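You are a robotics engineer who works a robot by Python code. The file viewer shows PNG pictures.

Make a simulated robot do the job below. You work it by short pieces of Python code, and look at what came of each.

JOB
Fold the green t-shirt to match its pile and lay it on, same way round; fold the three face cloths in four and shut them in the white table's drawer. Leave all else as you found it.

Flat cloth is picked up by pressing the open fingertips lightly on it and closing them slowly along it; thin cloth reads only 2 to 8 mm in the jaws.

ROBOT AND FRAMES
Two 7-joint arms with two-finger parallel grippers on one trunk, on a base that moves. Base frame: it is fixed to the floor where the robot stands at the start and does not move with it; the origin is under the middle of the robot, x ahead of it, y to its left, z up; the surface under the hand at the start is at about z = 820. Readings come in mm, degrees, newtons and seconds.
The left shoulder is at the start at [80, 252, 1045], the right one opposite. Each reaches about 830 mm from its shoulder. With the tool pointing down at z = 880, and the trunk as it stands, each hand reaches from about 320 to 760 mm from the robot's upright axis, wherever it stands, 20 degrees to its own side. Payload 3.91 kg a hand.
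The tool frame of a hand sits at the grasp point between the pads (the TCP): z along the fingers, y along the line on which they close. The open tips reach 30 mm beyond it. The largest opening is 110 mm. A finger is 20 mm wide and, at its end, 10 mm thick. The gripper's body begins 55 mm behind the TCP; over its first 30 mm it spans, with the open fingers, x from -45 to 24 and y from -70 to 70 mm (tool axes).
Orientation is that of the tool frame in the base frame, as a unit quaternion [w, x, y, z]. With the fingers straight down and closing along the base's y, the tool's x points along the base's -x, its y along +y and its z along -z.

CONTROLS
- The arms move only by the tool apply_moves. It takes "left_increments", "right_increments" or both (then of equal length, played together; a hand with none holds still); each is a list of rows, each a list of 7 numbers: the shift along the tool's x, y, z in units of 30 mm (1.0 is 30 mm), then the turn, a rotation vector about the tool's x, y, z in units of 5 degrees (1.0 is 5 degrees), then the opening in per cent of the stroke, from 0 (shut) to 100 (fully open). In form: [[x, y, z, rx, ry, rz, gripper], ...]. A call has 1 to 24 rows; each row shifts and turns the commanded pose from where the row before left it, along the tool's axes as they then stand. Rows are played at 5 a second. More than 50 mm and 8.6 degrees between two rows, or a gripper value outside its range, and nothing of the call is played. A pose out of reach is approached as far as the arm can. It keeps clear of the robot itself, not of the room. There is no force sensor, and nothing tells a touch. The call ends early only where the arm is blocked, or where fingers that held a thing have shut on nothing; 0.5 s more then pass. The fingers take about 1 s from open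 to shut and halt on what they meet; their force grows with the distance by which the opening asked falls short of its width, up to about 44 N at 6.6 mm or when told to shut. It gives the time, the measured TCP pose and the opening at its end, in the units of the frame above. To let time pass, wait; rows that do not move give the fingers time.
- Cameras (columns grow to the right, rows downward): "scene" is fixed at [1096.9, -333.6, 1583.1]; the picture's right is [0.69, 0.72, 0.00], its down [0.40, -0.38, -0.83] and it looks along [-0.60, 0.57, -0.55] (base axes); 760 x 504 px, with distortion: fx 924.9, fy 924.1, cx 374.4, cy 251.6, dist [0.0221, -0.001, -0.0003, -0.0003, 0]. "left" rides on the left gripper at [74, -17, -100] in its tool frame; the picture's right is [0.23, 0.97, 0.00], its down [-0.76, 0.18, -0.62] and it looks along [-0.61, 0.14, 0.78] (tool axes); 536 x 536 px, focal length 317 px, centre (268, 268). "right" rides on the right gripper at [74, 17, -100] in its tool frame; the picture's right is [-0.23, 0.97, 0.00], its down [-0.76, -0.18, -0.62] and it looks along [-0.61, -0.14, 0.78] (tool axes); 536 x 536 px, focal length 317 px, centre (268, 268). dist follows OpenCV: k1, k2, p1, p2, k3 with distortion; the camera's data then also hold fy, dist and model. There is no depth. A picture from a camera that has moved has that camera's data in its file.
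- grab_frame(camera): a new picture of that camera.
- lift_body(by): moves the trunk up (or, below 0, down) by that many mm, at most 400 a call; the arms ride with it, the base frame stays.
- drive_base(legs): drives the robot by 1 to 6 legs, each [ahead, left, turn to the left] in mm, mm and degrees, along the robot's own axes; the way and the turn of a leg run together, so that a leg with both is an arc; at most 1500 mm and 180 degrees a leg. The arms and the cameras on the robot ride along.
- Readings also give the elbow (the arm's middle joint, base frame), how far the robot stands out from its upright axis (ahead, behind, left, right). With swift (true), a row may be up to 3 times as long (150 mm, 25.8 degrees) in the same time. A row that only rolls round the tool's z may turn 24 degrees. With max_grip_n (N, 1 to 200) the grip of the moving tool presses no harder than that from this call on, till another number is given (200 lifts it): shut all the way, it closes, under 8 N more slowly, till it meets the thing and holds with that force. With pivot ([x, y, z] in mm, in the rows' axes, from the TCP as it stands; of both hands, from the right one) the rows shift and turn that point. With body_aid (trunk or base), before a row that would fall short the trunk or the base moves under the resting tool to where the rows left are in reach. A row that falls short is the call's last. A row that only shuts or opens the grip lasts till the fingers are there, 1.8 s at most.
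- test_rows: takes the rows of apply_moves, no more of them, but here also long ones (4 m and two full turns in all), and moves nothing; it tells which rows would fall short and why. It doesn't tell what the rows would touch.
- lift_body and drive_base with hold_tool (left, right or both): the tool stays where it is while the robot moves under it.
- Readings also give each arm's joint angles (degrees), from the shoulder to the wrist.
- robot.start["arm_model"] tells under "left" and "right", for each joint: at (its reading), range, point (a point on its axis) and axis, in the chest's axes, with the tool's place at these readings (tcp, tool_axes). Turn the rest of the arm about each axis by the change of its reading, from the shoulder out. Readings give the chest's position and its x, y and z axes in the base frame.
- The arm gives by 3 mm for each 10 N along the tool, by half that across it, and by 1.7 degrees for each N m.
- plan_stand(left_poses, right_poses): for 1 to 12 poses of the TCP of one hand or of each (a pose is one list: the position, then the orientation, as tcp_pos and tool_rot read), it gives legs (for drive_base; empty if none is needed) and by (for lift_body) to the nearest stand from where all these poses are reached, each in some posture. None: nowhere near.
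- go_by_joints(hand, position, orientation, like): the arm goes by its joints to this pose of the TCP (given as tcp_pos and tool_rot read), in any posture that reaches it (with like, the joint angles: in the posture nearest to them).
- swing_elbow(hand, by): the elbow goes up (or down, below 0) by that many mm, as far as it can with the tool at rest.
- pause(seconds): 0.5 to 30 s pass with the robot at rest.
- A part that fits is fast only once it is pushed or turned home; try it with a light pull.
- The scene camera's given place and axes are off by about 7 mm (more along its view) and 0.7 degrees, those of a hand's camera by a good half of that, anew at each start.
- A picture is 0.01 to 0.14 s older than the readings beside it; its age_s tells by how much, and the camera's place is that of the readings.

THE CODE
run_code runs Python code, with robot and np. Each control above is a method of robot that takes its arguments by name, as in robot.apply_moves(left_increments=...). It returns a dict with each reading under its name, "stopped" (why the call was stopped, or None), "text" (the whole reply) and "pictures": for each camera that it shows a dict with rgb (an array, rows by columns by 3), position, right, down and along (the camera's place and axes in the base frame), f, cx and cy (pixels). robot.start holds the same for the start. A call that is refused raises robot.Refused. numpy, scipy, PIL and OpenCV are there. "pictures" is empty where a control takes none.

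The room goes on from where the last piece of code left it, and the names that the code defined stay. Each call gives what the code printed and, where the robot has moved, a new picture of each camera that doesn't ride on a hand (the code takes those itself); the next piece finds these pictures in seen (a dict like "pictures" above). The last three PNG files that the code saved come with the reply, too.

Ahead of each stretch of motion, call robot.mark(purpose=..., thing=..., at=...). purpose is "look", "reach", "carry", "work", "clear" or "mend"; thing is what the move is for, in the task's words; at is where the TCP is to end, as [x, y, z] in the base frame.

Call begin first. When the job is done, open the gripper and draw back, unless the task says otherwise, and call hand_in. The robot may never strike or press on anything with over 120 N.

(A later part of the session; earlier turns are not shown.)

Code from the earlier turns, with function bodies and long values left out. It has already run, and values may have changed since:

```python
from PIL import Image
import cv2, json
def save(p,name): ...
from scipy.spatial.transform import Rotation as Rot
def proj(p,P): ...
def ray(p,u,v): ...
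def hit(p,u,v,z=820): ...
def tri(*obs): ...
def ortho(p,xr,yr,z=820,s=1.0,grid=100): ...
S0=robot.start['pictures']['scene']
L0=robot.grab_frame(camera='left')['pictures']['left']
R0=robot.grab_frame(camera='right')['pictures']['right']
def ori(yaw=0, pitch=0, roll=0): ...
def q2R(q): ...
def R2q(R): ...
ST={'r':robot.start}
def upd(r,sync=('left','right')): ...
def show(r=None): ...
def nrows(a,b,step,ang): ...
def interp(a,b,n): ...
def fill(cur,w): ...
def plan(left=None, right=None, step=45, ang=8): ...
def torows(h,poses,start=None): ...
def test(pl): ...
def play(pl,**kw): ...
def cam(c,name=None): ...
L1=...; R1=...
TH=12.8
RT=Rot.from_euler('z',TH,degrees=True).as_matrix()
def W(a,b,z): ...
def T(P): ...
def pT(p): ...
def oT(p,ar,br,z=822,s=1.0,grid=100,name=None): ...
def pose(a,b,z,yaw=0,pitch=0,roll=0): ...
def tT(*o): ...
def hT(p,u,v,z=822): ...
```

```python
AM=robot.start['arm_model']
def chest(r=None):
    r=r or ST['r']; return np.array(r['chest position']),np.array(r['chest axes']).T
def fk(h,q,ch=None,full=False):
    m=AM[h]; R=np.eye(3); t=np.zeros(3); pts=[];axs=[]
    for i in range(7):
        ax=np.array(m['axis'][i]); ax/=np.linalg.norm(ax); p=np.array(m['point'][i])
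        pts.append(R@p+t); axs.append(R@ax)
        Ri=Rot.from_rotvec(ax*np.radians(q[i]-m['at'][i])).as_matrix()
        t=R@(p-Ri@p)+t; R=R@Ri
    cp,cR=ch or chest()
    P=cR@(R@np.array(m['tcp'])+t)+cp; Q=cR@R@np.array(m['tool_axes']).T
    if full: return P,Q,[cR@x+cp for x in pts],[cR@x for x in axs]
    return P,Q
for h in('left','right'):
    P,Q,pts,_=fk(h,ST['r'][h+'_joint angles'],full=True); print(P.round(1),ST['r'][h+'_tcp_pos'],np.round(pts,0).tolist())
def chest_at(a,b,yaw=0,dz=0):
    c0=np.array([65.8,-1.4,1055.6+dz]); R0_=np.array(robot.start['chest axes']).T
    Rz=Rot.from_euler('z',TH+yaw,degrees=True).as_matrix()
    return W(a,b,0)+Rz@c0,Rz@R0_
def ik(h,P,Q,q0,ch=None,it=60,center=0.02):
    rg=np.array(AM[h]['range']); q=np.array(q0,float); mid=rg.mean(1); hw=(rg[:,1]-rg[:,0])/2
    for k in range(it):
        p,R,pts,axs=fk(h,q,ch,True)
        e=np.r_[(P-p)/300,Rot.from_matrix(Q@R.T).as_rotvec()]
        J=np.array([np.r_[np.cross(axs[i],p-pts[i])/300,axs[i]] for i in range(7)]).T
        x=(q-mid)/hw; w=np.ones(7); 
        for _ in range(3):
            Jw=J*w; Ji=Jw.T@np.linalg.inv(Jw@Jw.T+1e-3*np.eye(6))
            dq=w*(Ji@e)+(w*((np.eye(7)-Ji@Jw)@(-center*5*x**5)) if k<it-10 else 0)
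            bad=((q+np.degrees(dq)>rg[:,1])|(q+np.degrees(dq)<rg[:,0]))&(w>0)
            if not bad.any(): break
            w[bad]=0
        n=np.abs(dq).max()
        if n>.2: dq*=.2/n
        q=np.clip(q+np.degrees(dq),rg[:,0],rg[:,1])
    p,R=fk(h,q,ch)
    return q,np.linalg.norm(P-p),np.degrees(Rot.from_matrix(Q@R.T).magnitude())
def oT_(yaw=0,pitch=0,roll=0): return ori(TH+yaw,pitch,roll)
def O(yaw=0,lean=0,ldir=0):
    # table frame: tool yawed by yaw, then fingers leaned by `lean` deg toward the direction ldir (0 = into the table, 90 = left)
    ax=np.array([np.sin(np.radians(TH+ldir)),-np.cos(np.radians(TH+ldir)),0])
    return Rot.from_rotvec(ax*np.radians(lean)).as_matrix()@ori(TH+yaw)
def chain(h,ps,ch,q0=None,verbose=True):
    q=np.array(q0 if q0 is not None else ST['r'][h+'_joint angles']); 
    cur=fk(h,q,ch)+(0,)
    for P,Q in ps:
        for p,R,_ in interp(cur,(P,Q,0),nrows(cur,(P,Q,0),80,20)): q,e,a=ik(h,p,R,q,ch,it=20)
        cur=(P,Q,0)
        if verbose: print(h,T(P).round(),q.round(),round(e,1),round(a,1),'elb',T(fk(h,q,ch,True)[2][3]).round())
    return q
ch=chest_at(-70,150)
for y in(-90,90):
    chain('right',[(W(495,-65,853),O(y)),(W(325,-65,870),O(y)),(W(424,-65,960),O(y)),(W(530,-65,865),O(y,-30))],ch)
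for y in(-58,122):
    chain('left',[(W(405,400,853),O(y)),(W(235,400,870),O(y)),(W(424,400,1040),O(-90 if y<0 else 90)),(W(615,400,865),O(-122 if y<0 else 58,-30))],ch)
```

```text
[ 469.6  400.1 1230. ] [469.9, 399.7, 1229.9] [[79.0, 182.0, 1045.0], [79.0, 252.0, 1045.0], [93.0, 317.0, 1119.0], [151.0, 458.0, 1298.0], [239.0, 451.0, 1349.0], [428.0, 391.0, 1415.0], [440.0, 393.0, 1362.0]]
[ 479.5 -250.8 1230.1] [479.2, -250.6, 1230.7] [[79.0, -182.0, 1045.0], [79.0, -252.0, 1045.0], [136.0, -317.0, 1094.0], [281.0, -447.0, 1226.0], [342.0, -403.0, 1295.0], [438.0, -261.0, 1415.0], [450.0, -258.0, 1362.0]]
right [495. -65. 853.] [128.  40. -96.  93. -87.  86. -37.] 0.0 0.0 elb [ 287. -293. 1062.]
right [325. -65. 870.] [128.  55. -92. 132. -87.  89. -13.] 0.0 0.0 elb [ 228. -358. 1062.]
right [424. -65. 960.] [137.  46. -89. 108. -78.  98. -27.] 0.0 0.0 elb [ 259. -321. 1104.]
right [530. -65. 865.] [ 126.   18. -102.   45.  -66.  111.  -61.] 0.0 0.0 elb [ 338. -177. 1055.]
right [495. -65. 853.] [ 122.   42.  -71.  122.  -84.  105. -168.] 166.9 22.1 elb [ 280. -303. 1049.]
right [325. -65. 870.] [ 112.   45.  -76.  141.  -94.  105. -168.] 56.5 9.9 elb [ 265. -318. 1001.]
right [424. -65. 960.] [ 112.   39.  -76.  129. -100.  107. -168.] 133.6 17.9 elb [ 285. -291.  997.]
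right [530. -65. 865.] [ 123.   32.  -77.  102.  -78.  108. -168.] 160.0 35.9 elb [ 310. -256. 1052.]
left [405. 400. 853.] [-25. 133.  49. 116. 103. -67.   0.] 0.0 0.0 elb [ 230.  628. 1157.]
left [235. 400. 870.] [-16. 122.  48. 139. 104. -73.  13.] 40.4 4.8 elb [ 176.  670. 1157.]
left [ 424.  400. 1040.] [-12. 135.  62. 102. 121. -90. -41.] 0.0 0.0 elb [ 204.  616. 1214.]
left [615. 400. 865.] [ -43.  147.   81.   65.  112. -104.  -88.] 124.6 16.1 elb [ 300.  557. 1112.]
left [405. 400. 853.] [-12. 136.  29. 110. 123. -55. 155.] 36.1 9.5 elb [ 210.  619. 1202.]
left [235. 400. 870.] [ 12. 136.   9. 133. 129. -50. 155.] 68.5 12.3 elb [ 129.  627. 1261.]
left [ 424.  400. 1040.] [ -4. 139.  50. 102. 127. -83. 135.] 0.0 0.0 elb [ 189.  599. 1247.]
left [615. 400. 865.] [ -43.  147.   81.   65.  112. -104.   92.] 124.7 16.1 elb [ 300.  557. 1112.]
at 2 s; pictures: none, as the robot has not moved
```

```python
S1=seen['scene']
PICS={'S':S1,'L0':L0,'L1':L1,'R0':R0,'R1':R1}
obs={'hemN':{'S':(218,478),'R0':(269,243),'R1':(469.6,2.8)},
 'hemF':{'L1':(58,210),'R1':(412.8,256.4)},
 'cuffN':{'S':(383,283),'L0':(180,131)},
 'pitN':{'S':(416,287),'L0':(205,175)},
 'tipN':{'S':(385,221),'L0':(323,25)},
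 'colN':{'S':(615,232),'L1':(466,144)},
 'colF':{'S':(717,264),'L1':(412,214)},
 'seamN':{'L1':(497,38),'L0':(403,208),'S':(516,223)},
 'ptip':{'R0':(246.7,285),'R1':(432,47)},
 'blue':{'S':(674,235),'L1':(460,184),'L0':(0,0)},
}
del obs['blue']
tiles=[]
for n,o in obs.items():
    for k,(u,v) in o.items():
        M=np.array([[8,0,100-8*u],[0,8,100-8*v]],float)
        t=cv2.warpAffine(PICS[k]['rgb'],M,(200,200),flags=cv2.INTER_CUBIC)
        t=np.clip(t*1.4,0,255).astype(np.uint8)
        cv2.circle(t,(100,100),2,(255,0,0),-1); cv2.putText(t,n+' '+k,(2,14),0,.5,(255,255,0),1); tiles.append(t)
while len(tiles)%5: tiles.append(np.zeros((200,200,3),np.uint8))
Image.fromarray(np.vstack([np.hstack(tiles[i:i+5]) for i in range(0,len(tiles),5)])).save('t.png')
```

```text
at 2 s; pictures: t.png
```

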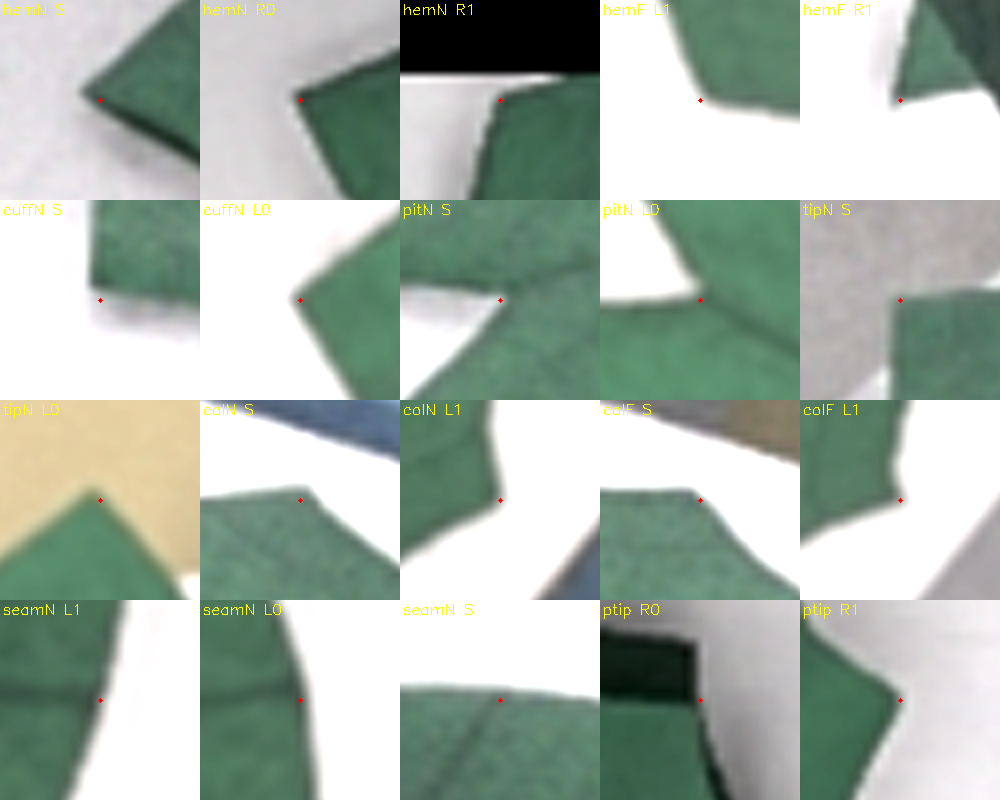

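```python
from scipy.optimize import least_squares
obs={'hemN':{'S':(215.6,477),'R0':(268.3,242.4),'R1':(469.2,2.2)},
 'hemF':{'L1':(58.3,210.3),'R1':(412,257)},
 'cuffN':{'S':(381.8,281.5),'L0':(178.8,130.8)},
 'pitN':{'S':(416.9,286.3),'L0':(205.3,174.5)},
 'tipN':{'S':(384,221),'L0':(322.3,23.2)},
 'colN':{'S':(615.7,230.3),'L1':(466.5,145.3)},
 'colF':{'S':(716.2,262.6),'L1':(412.4,214.6)},
 'seamN':{'L1':(497.2,37.2),'L0':(403.2,206.8),'S':(516.8,221.8)},
 'ptip':{'R0':(246.4,285.2),'R1':(432.3,46.5)}}
def corr(p,x):
    q=dict(p); B=np.array([p['right'],p['down'],p['along']]).T
    B2=B@Rot.from_rotvec(np.radians(x[3:6])).as_matrix()
    q['position']=p['position']+B@x[:3]; q['right'],q['down'],q['along']=B2.T
    return q
names=list(obs)
def unpack(x): return {'S':x[0:6],'L':x[6:12],'R':x[12:18]},x[18],x[19:].reshape(-1,3)
def res(x):
    c,z,P=unpack(x); r=[]
    for i,n in enumerate(names):
        for k,uv in obs[n].items():
            r+=list((proj(corr(PICS[k],c[k[0]]),P[i])[0]-uv)/(0.7 if k=='S' else 1.0))
        if n!='ptip': r.append((P[i][2]-z)/0.5)
    r+=list(c['S']/[5,5,10,.5,.5,.5])+list(c['L']/[3,3,4,.3,.3,.3])+list(c['R']/[3,3,4,.3,.3,.3])+[(z-822)/5]
    return np.array(r)
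x0=np.r_[np.zeros(18),822,np.concatenate([hit(PICS[list(obs[n])[0]],*list(obs[n].values())[0]) for n in names])]
s=least_squares(res,x0); CC,zt,P=unpack(s.x); print({k:v.round(2) for k,v in CC.items()},zt,s.cost)
for n,p in zip(names,P): print(n,T(p).round(1))
def fix(p,c): return corr(p,CC[{'scene':'S','left':'L','right':'R'}[c]])
def cam(c,name=None):
    p=robot.grab_frame(camera=c)['pictures'][c]
    if name: save(p,name)
    return fix(p,c)
oT(fix(S1,'scene'),(300,1050),(-200,700),z=zt,name='o_s.png')
```

```text
{'S': array([ 0.54,  0.64,  4.28, -0.52,  0.15, -0.08]), 'L': array([-2.34, -1.55, -3.18,  0.1 , -0.28,  0.33]), 'R': array([ 1.79, -0.47,  3.67, -0.21,  0.02, -0.11])} 824.7701982710951 5.203988640592621
hemN [477.5 -89.1 824.8]
hemF [978.9 -90.2 824.8]
cuffN [431.7 305.6 824.9]
pitN [477.1 325.1 824.6]
tipN [348.4 439.2 824.8]
colN [651.8 611.4 824.7]
colF [802.6 610.  824.8]
seamN [517.5 549.7 824.8]
ptip [ 508.8 -133.3  843.4]
at 2 s; pictures: o_s.png
```

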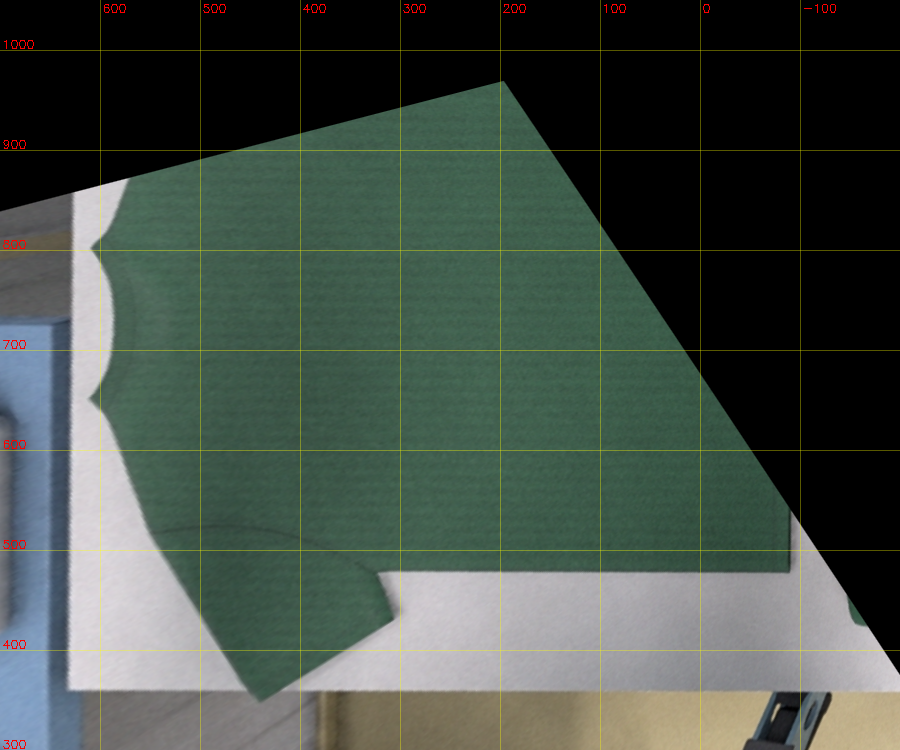

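```python
def leg_to(a,b,yaw=0):
    x,y,hd=ST['r']['robot x, y, heading']; th=np.radians(TH+yaw-hd)
    d=W(a,b,0)[:2]-[x,y]; m=np.radians(hd)+th/2
    v=np.array([[np.cos(m),np.sin(m)],[-np.sin(m),np.cos(m)]])@d/(np.sinc(th/2/np.pi))
    return [float(v[0]),float(v[1]),float(np.degrees(th))]
def baseT():
    x,y,hd=ST['r']['robot x, y, heading']; return T([x,y,0])[:2].round(1),round(hd-TH,1)
def drive(a,b,yaw=0,**kw):
    r=robot.drive_base(legs=[leg_to(a,b,yaw)],**kw); upd(r)
    print('drive stopped',r['stopped'],'base',baseT()); return r
def tcp(h): return T(ST['r'][h+'_tcp_pos']).round(1)
def st():
    r=ST['r']
    for h in('left','right'): print(h,tcp(h),'grip',r[h+'_grip_width'],'J',np.round(r[h+'_joint angles']).tolist(),'elb',T(r[h+'_elbow']).round())
    print('base',baseT(),'t',r['time'],'trunk',r['trunk travel left (down, up)'])
def mark(p,thing,a,b,z): robot.mark(purpose=p,thing=thing,at=[float(x) for x in W(a,b,z)])
mark('reach','green t-shirt',398,430,855)
r=drive(-80,165); st()
pl=plan(left=[(W(398,430,960),O(-90),40),(W(398,430,870),O(-90),36)],right=[(W(502,-73,960),O(-90),36),(W(502,-73,870),O(-90),33)])
t=test(pl)
```

```text
drive stopped None base (array([-79.1, 158.5]), 0.5)
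left [ 387.6  561.8 1229.7] grip 110.1 J [23.0, 139.0, 32.0, 81.0, 131.0, -97.0, 29.0] elb [  69.  618. 1298.]
right [ 400.1  -88.5 1230.6] grip 110.1 J [164.0, 41.0, -82.0, 84.0, -67.0, 115.0, -142.0] elb [ 203. -287. 1226.]
base (array([-79.1, 158.5]), 0.5) t 4.8 trunk [-307.0, 208.0]
every row is in reach
at 5 s; pictures: scene
```

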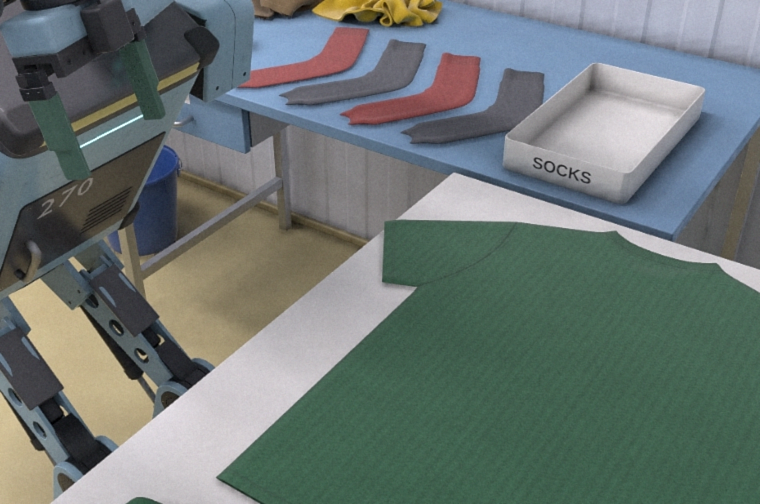

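```python
r=play(pl); st()
L2=cam('left','left.png'); R2=cam('right','right.png')
```

```text
left err [0.6 0.3 0. ] ang 0.1 grip 39.9
right err [ 0.4 -0.3 -0.7] ang 0.2 grip 36.0
left [398.6 430.2 870. ] grip 39.9 J [-17.0, 135.0, 41.0, 114.0, 110.0, -64.0, -38.0] elb [ 204.  633. 1189.]
right [502.3 -73.4 869.3] grip 36.0 J [136.0, 39.0, -108.0, 88.0, -80.0, 81.0, -43.0] elb [ 273. -276. 1100.]
base (array([-79.1, 158.7]), 0.5) t 8.3 trunk [-307.0, 208.0]
at 8 s; pictures: scene, left.png, right.png
```

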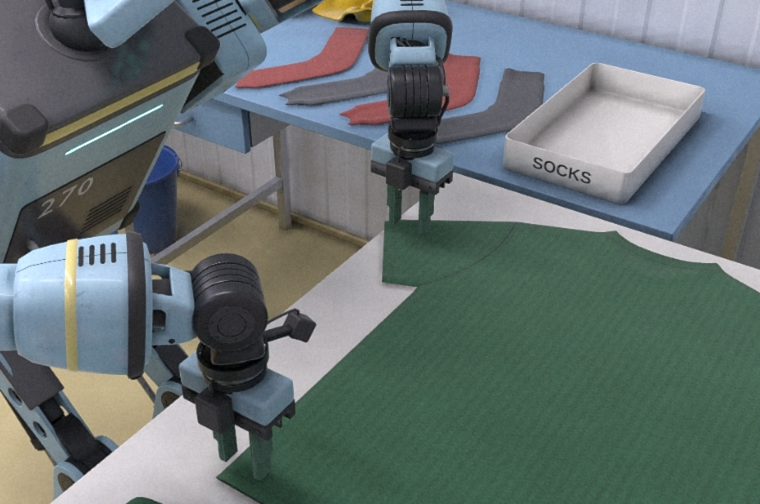

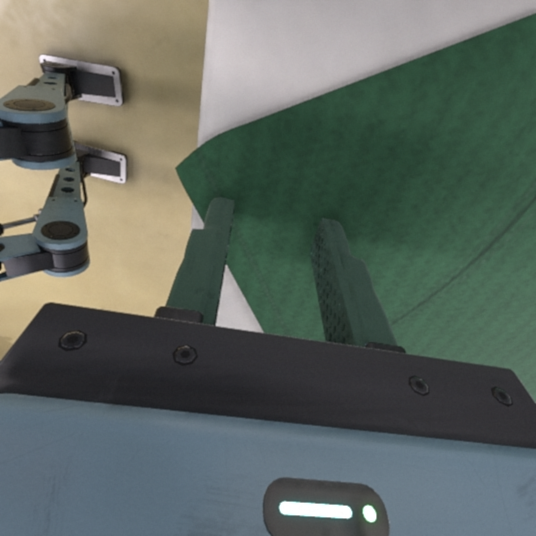

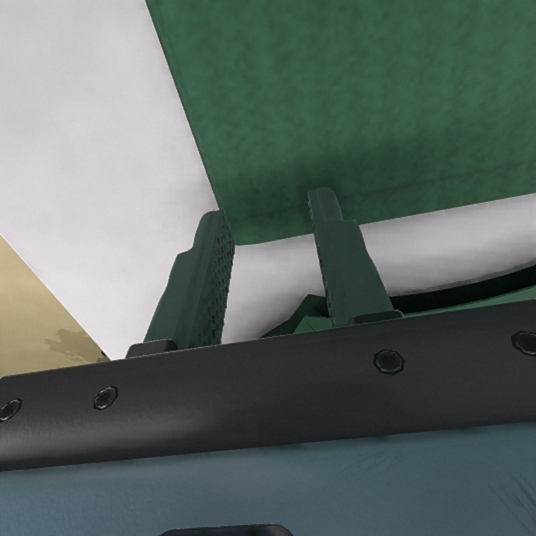

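```python
def tips(h,r=None):
    r=r or ST['r']; p=np.array(r[h+'_tcp_pos']); R=q2R(r[h+'_tool_rot']); g=r[h+'_grip_width']/2
    return [np.array([p+R@[x,s*y,30] for x,y in[(-10,g),(10,g),(10,g+10),(-10,g+10)]]) for s in(-1,1)]
def top(p,ca,cb,w=100,z=824,s=.4,hands=('left','right'),grid=20,extra=()):
    ar=(ca-w,ca+w); br=(cb-w,cb+w); im=oT(p,ar,br,z,s,grid)
    for h in hands:
        for f in tips(h):
            q=T(f); cv2.polylines(im,[np.c_[(br[1]-q[:,1])/s,(ar[1]-q[:,0])/s].round().astype(np.int32)],True,(255,0,255),1)
    for a,b in extra: cv2.circle(im,(int((br[1]-b)/s),int((ar[1]-a)/s)),3,(0,255,255),-1)
    return im
def over(p,h,k=2,box=(100,100,440,380)):
    im=cv2.resize(p['rgb'],None,fx=k,fy=k,interpolation=cv2.INTER_CUBIC)
    for f in tips(h):
        uv=proj(p,f)[0]; cv2.polylines(im,[((uv+.5)*k-.5).round().astype(np.int32)],True,(255,0,255),1)
    return im[box[1]*k:box[3]*k,box[0]*k:box[2]*k]
def sv(name,*ims):
    H=max(i.shape[0] for i in ims); Image.fromarray(np.hstack([np.pad(i,((0,H-i.shape[0]),(0,4),(0,0))) for i in ims])).save(name)
sv('a.png',top(L2,398,430),top(R2,502,-73)); sv('b.png',over(L2,'left'),over(R2,'right'))
S2=fix(seen['scene'],'scene'); sv('c.png',over(S2,'left',4,(350,160,480,280)),over(S2,'right',4,(190,390,320,504)))
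```

```text
at 8 s; pictures: a.png, b.png, c.png
```

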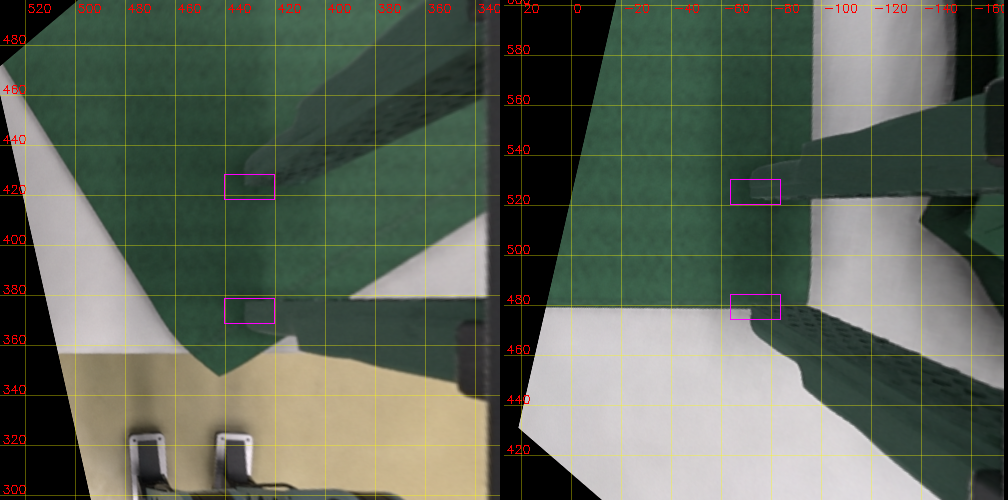

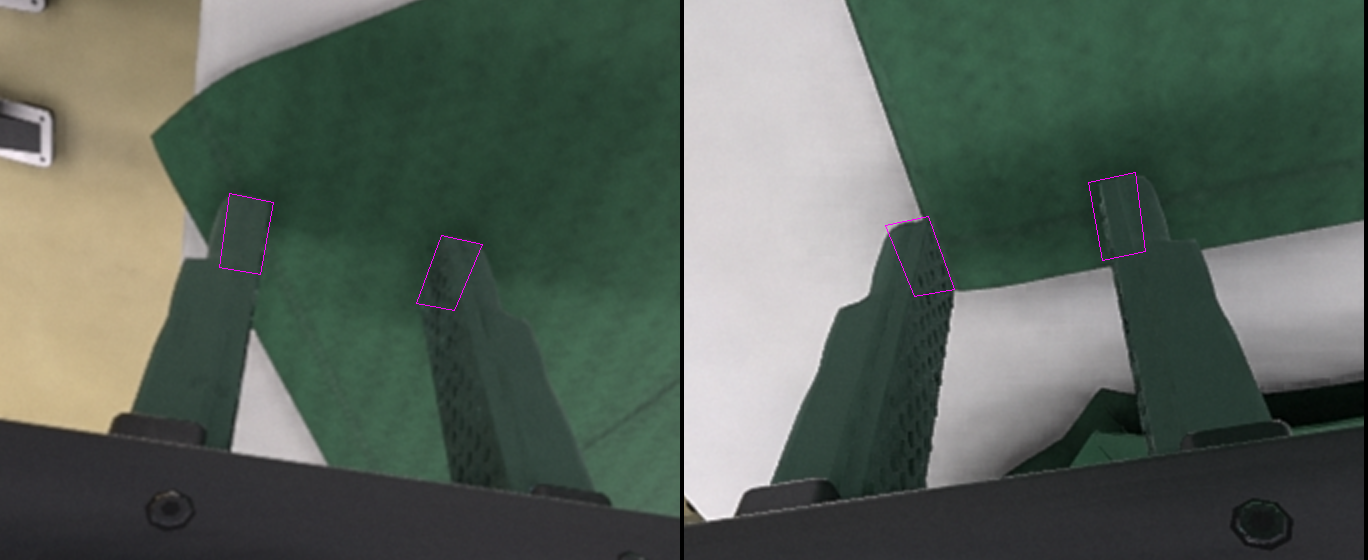

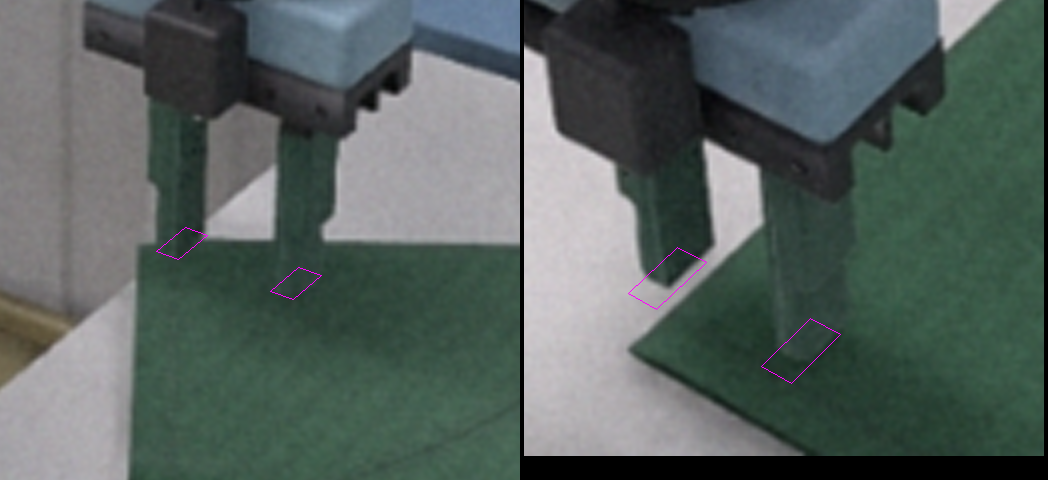

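```python
def go(left=None,right=None,step=45,ang=8,check=True,**kw):
    pl=plan(left,right,step,ang)
    if check:
        k={}
        for h in pl:
            ps=pl[h]
            if len(ps)>24: ps=[ps[i] for i in np.unique(np.linspace(0,len(ps)-1,24).round().astype(int))]
            k[h+'_increments']=torows(h,ps)
        t=robot.test_rows(**k)
        if 'every row' not in t['text']:
            print(len(list(pl.values())[0]),'rows;',t['text']); raise RuntimeError('not in reach')
    return play(pl,**kw)
for z in (856,852,848):
    go(left=[(W(398,432,z),None,None,2)],right=[(W(503,-77,z),None,None,2)])
    e=[tcp(h)[2]-z for h in('left','right')]; print(z,e)
    if max(e)>1.2: break
sv('b.png',over(cam('left'),'left'),over(cam('right'),'right'))
```

```text
left err [ 0.2 -0.2  0. ] ang 0.1 grip 39.9
right err [-0.3 -0.3  0.2] ang 0.3 grip 36.0
856 [np.float64(0.0), np.float64(0.20000000000004547)]
left err [0.5 0.5 1.3] ang 0.1 grip 39.9
right err [-0.3 -0.4  0.8] ang 0.3 grip 36.0
852 [np.float64(1.2999999999999545), np.float64(0.7999999999999545)]
at 10 s; pictures: scene, b.png
```

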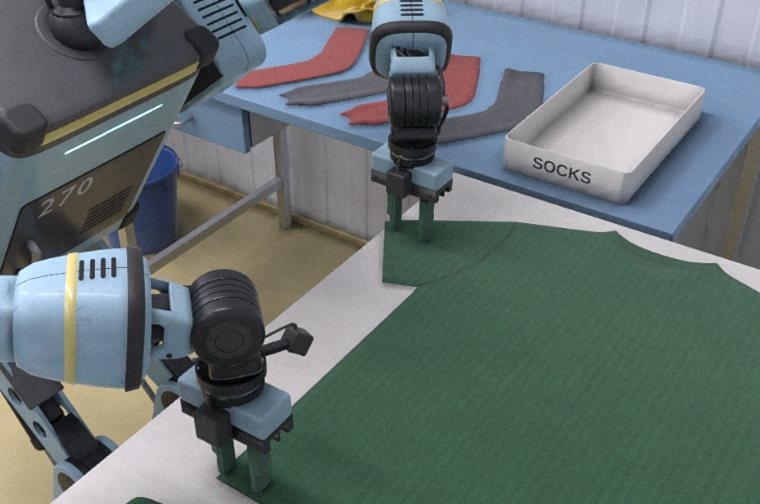

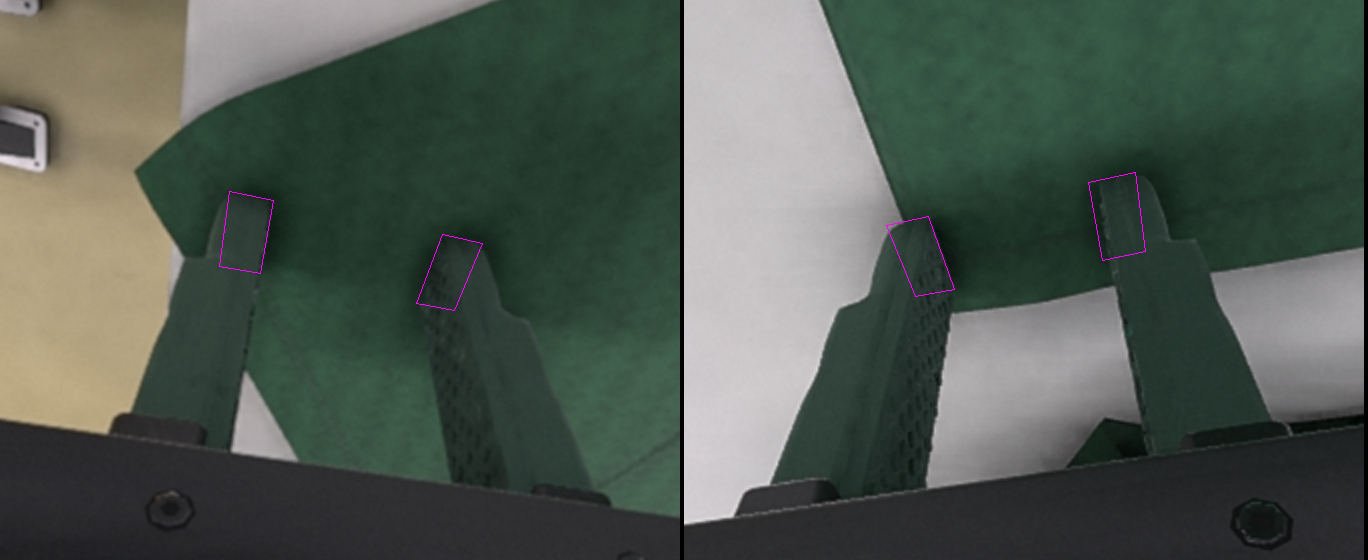

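```python
mark('work','green t-shirt',398,432,885)
go(left=[(W(398,432,851),None,None,1),(None,None,0,7),(None,None,0,2)],right=[(W(503,-77,850.5),None,None,1),(None,None,0,7),(None,None,0,2)])
go(left=[(W(392,432,885),None,0,3)],right=[(W(497,-77,880),None,0,3)])
sv('b.png',over(cam('left'),'left',2,(0,0,536,380))[::1,150:-150],over(cam('right'),'right',2,(0,0,536,380))[:,150:-150])
```

```text
left err [ 0.6 -0.3  2. ] ang 0.4 grip 3.0
right err [-0.3 -0.2  1.8] ang 0.2 grip 3.9
left err [-0.   0.1 -0.1] ang 0.3 grip 3.0
right err [-0.2 -0.1  0.4] ang 0.0 grip 3.6
at 15 s; pictures: scene, b.png
```

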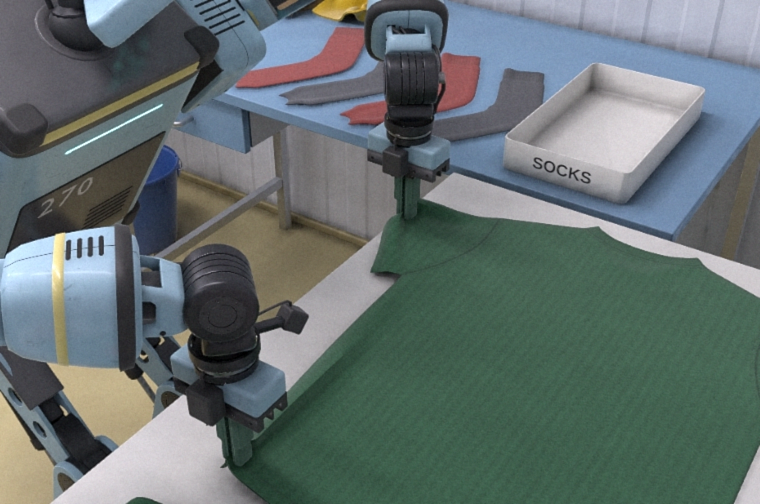

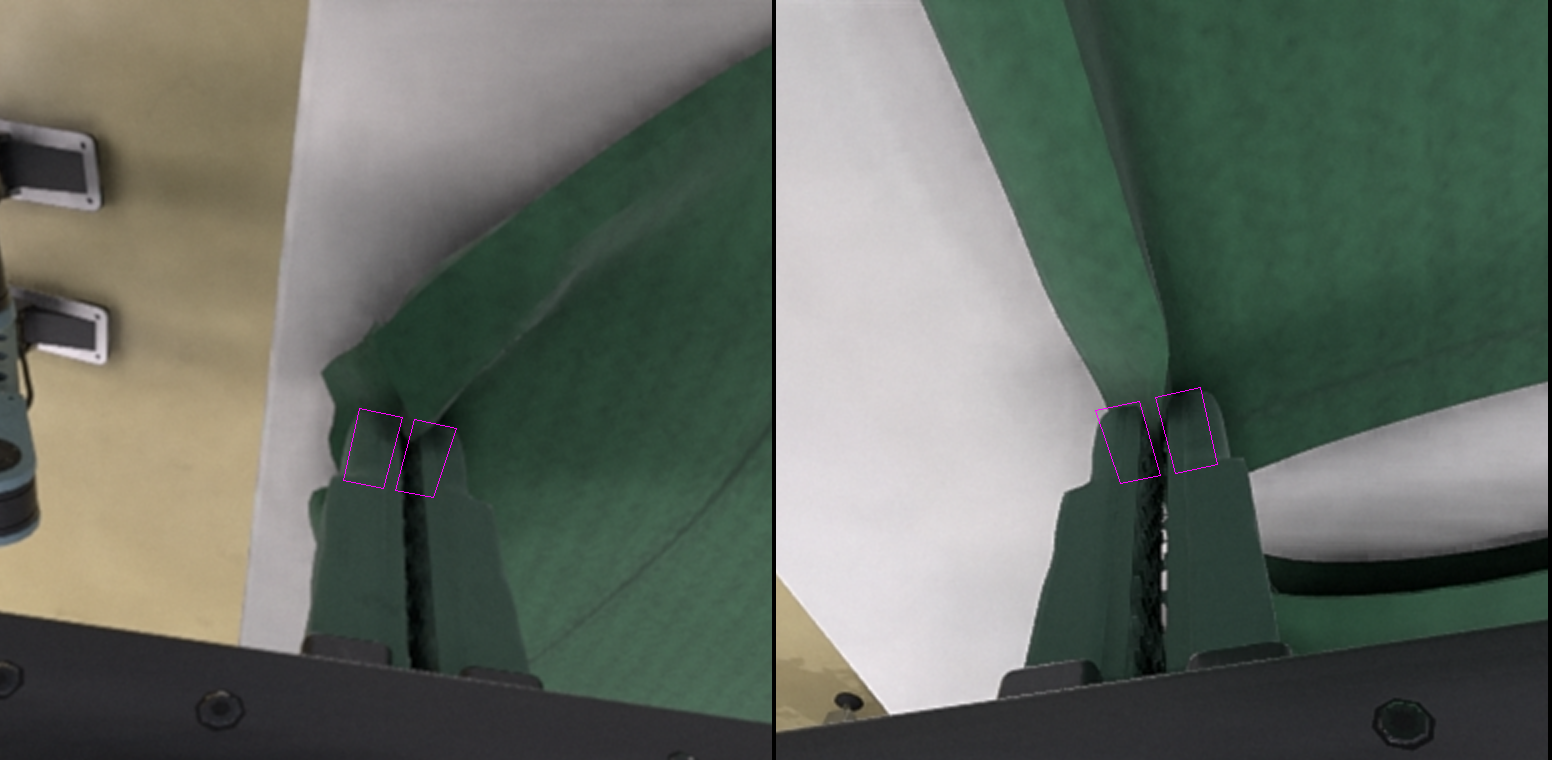

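```python
go(left=[(W(268,432,915),None,0)],right=[(W(368,-77,893),None,0)],step=22); st()
S3=cam('scene'); oT(S3,(200,1000),(-200,700),z=824,name='o_s.png')
```

```text
left err [-0.2 -0.4 -0.6] ang 0.2 grip 3.0
right err [ 0.3 -0.2  0.8] ang 0.0 grip 3.6
left [267.7 431.6 914.4] grip 3.0 J [2.0, 122.0, 37.0, 140.0, 109.0, -70.0, -25.0] elb [ 116.  684. 1198.]
right [368.2 -77.3 893.8] grip 3.6 J [143.0, 54.0, -106.0, 120.0, -80.0, 84.0, -25.0] elb [ 211. -342. 1111.]
base (array([-79.2, 158.7]), 0.5) t 16.4 trunk [-307.0, 208.0]
at 17 s; pictures: scene, o_s.png
```

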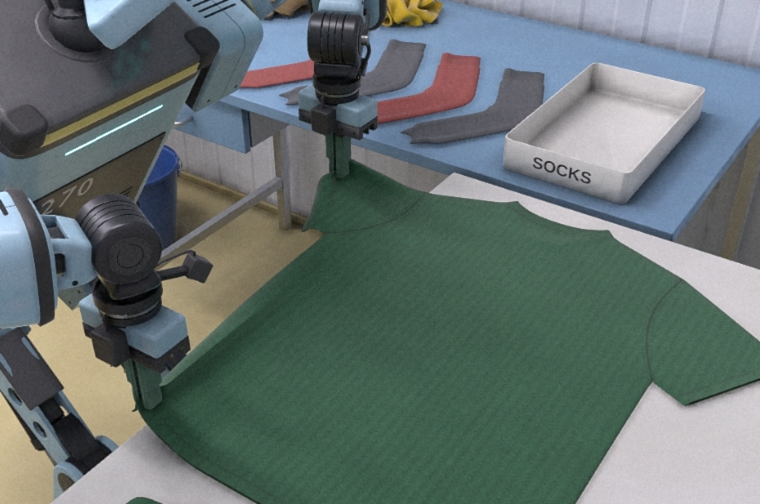

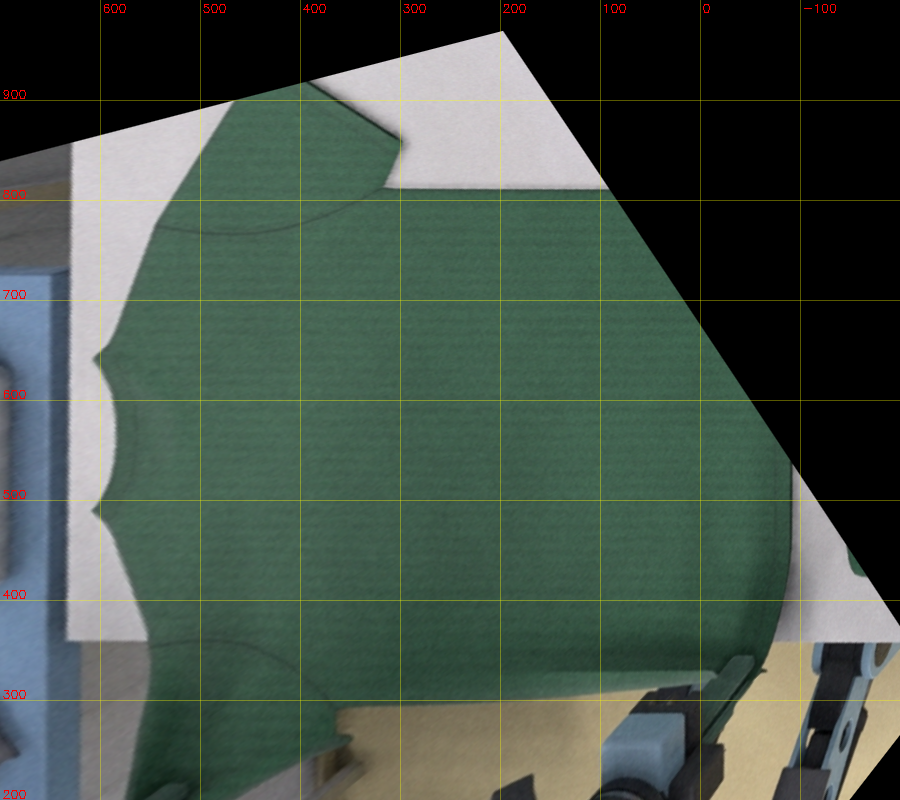

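```python
ZT=823.
def tipwp(a,b,zt,R,g=None,n=1):
    # waypoint given by the fingertip's place
    return (W(a,b,zt)-R[:,2]*30,R,g,n)
Lw=[];Rw=[]
for k,ph in enumerate(np.linspace(35,165,11)):
    f=k/10; s_=np.sin(np.radians(ph)); c_=np.cos(np.radians(ph))
    Lw.append(tipwp(427-168*c_,433,ZT+155*s_,O(-90,-8*f),0))
    ph2=np.radians(45+(158-45)*f)
    Rw.append(tipwp(427-68*np.cos(ph2),-79,ZT+66*np.sin(ph2),O(-90,-28*f),0))
Lw.append(tipwp(594,433,ZT+20,O(-90,-8),0,2)); Rw.append(tipwp(492,-79,ZT+17,O(-90,-28),0,2))
go(left=Lw,right=Rw); st()
S3=cam('scene'); oT(S3,(300,1000),(-200,700),z=826,name='o_s.png')
sv('b.png',cam('left')['rgb'][:380],cam('right')['rgb'][:380])
```

```text
13 rows; left hand would fall short: row 9, 10, 11, 13 (row 9: joint 2 at its end (1 is at the shoulder); short by 25.0 mm and 1.0 degrees; another posture of the arm reaches the last pose; with body_aid the robot looks for a place from which the rows are in reach)
Traceback (most recent call last):
  File "code18", line 13, in <module>
    go(left=Lw,right=Rw); st()
    ~~^^^^^^^^^^^^^^^^^^
  File "code15", line 12, in go
    print(len(list(pl.values())[0]),'rows;',t['text']); raise RuntimeError('not in reach')
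                                                        ^^^^^^^^^^^^^^^^^^^^^^^^^^^^^^^^^^
RuntimeError: not in reach
at 17 s; pictures: scene
```

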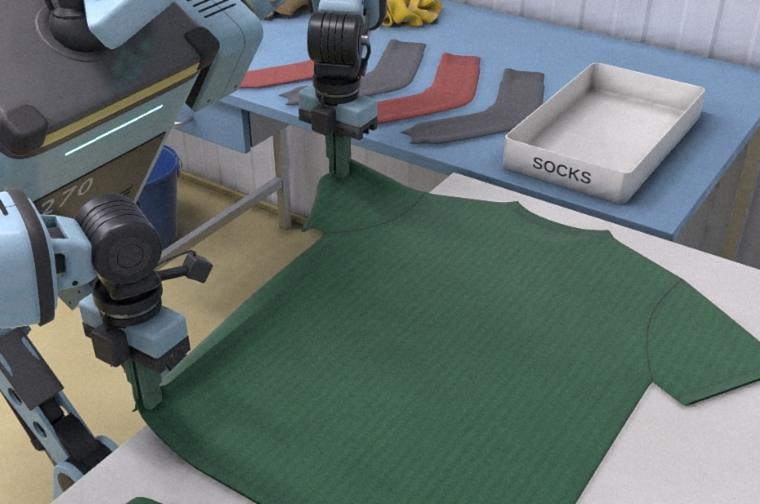

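```python
def arcs(ll):
    Lw=[];Rw=[]
    for k,ph in enumerate(np.linspace(35,165,11)):
        f=k/10; s_=np.sin(np.radians(ph)); c_=np.cos(np.radians(ph))
        Lw.append(tipwp(427-168*c_,433,ZT+150*s_,O(-90,ll*f),0))
        ph2=np.radians(45+(158-45)*f)
        Rw.append(tipwp(427-68*np.cos(ph2),-79,ZT+66*np.sin(ph2),O(-90,-28*f),0))
    Lw.append(tipwp(594,433,ZT+20,O(-90,ll),0,2)); Rw.append(tipwp(492,-79,ZT+17,O(-90,-28),0,2))
    return Lw,Rw
for ll in(0,4,8):
    t=test(plan(*arcs(ll)))
```

```text
left hand would fall short: row 10, 11, 13 (row 10: joint 2 at its end (1 is at the shoulder); short by 21.0 mm and 0.0 degrees; another posture of the arm reaches the last pose; with body_aid the robot looks for a place from which the rows are in reach)
left hand would fall short: row 11 (row 11: joint 2 at its end (1 is at the shoulder); short by 22.0 mm and 0.0 degrees; another posture of the arm reaches the last pose; with body_aid the robot looks for a place from which the rows are in reach)
every row is in reach
at 17 s; pictures: scene
```

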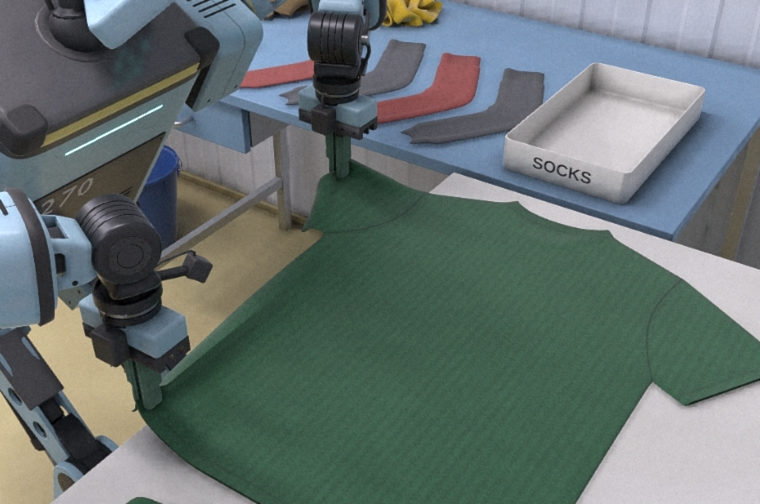

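```python
go(*arcs(8)); st()
S3=cam('scene'); oT(S3,(300,1000),(-200,700),z=826,name='o_s.png')
sv('b.png',cam('left')['rgb'][:380],cam('right')['rgb'][:380])
```

```text
left err [-0.2  0.2  0.3] ang 0.4 grip 3.0
right err [ 0.6 -0.4  0.1] ang 0.3 grip 3.6
left [589.6 433.2 873. ] grip 3.0 J [-47.0, 147.0, 75.0, 68.0, 97.0, -77.0, -57.0] elb [ 289.  571. 1086.]
right [506.6 -79.5 866.6] grip 3.6 J [130.0, 24.0, -108.0, 55.0, -62.0, 105.0, -60.0] elb [ 315. -202. 1075.]
base (array([-79.2, 158.7]), 0.5) t 20.0 trunk [-307.0, 208.0]
at 20 s; pictures: scene, o_s.png, b.png
```

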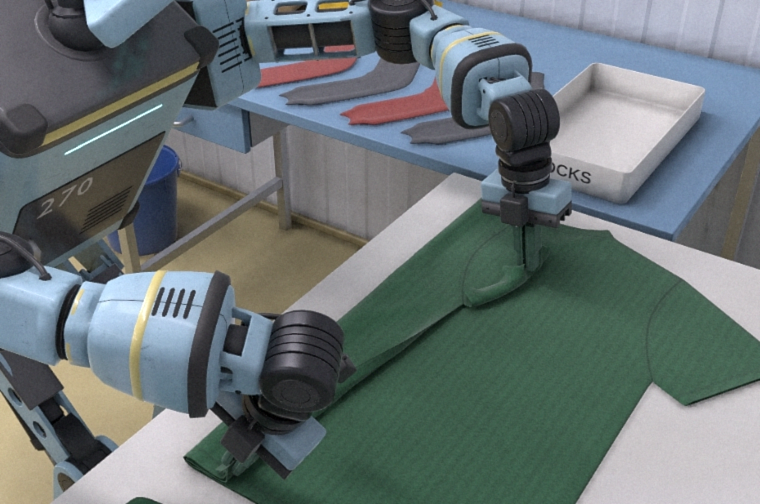

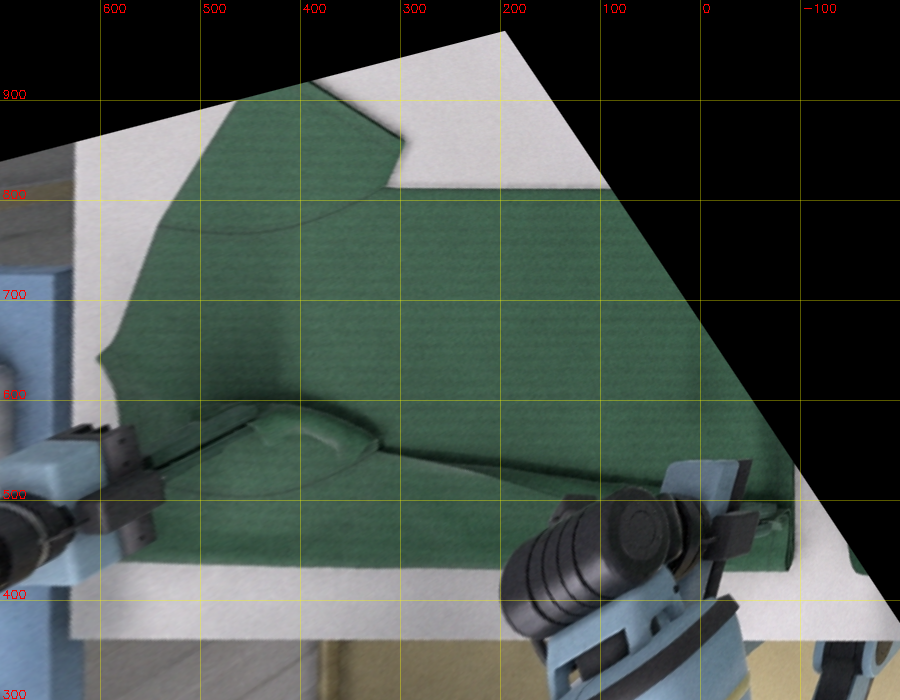

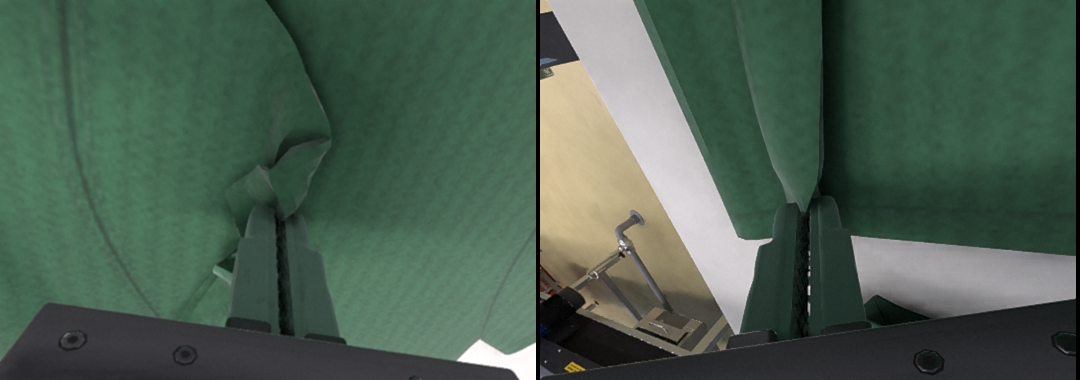

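```python
mark('clear','green t-shirt',594,433,868)
go(left=[tipwp(594,433,ZT+17,O(-90,8),30,4)],right=[tipwp(497,-79,ZT+15,O(-90,-10),30,4)])
S3=cam('scene'); oT(S3,(300,1000),(-200,700),z=826,name='o_s.png')
sv('b.png',cam('left')['rgb'][:380],cam('right')['rgb'][:380])
```

```text
left err [-0.1  0.7  0.9] ang 0.4 grip 33.0
right err [-0.1  0.1  0.4] ang 0.4 grip 32.7
at 22 s; pictures: scene, o_s.png, b.png
```

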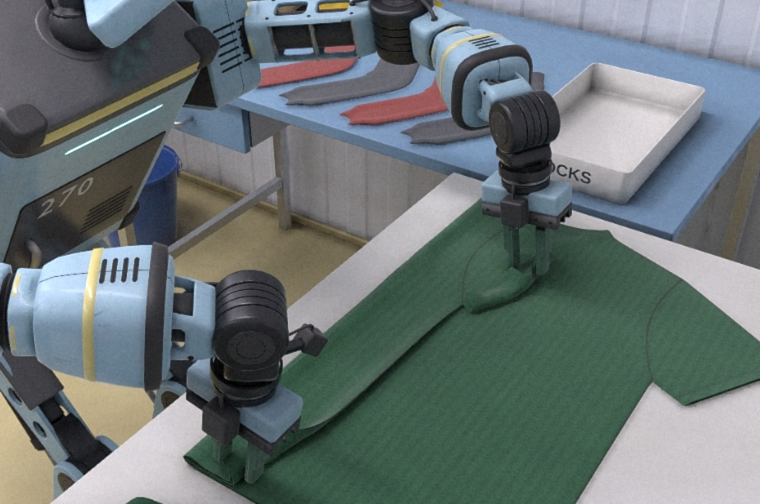

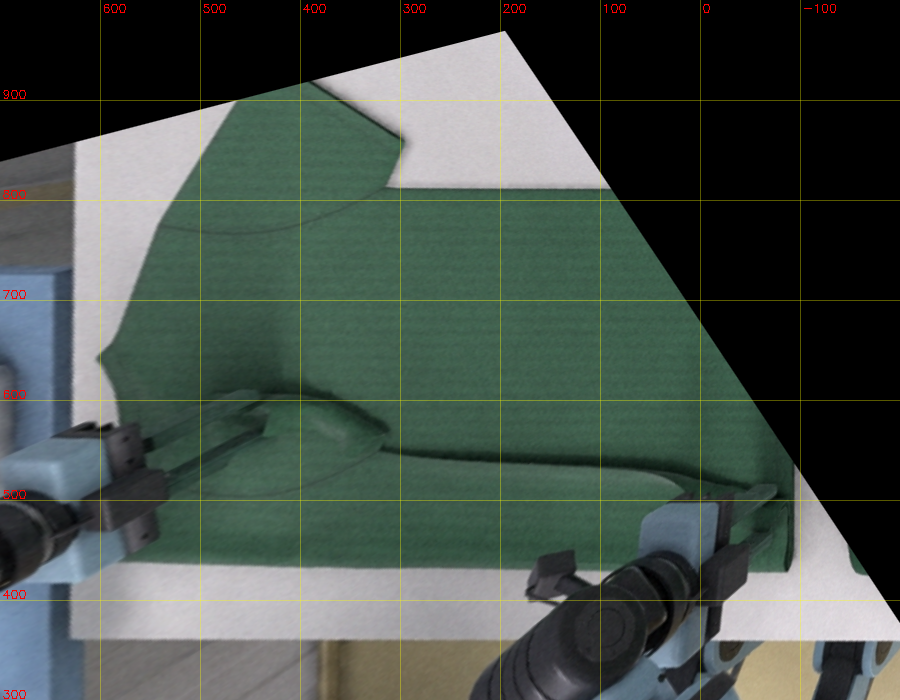

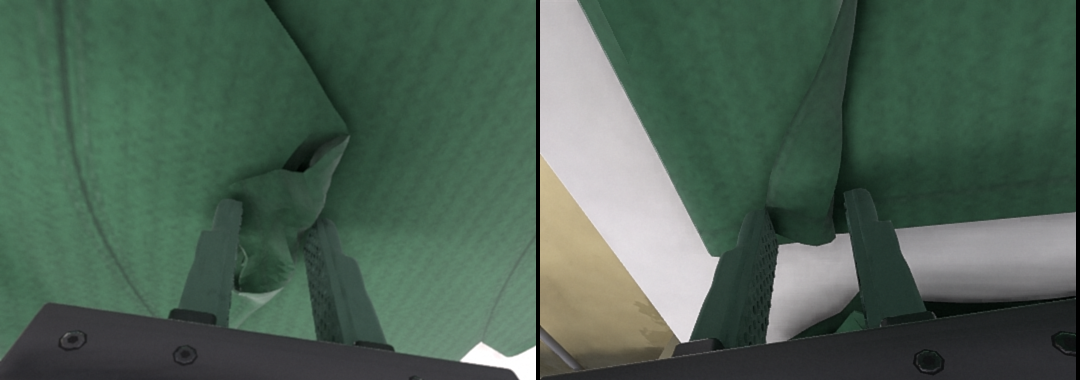

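```python
go(left=[tipwp(598,433,ZT+13,O(-90,10),30,1),tipwp(665,436,ZT+18,O(-90,27),30,4),tipwp(670,436,ZT+70,O(-90,33),30,2)],
   right=[tipwp(500,-79,ZT+9,O(-90,-3),30,1),tipwp(565,-79,ZT+10,O(-90,8),30,4),tipwp(590,-79,ZT+70,O(-90,10),30,2)]); st()
S3=cam('scene'); oT(S3,(300,1000),(-200,700),z=826,name='o_s.png')
sv('b.png',cam('left')['rgb'][:380],cam('right')['rgb'][:380])
```

```text
left err [-0.2  0.3  1.3] ang 0.2 grip 33.0
right err [-0.1 -0.   0.3] ang 0.3 grip 32.7
left [653.5 436.4 919.5] grip 33.0 J [-45.0, 144.0, 75.0, 72.0, 80.0, -59.0, -49.0] elb [ 279.  585. 1096.]
right [584.7 -79.  922.8] grip 32.7 J [139.0, 32.0, -106.0, 71.0, -81.0, 79.0, -52.0] elb [ 290. -243. 1117.]
base (array([-79.2, 158.7]), 0.5) t 23.5 trunk [-307.0, 208.0]
at 24 s; pictures: scene, o_s.png, b.png
```

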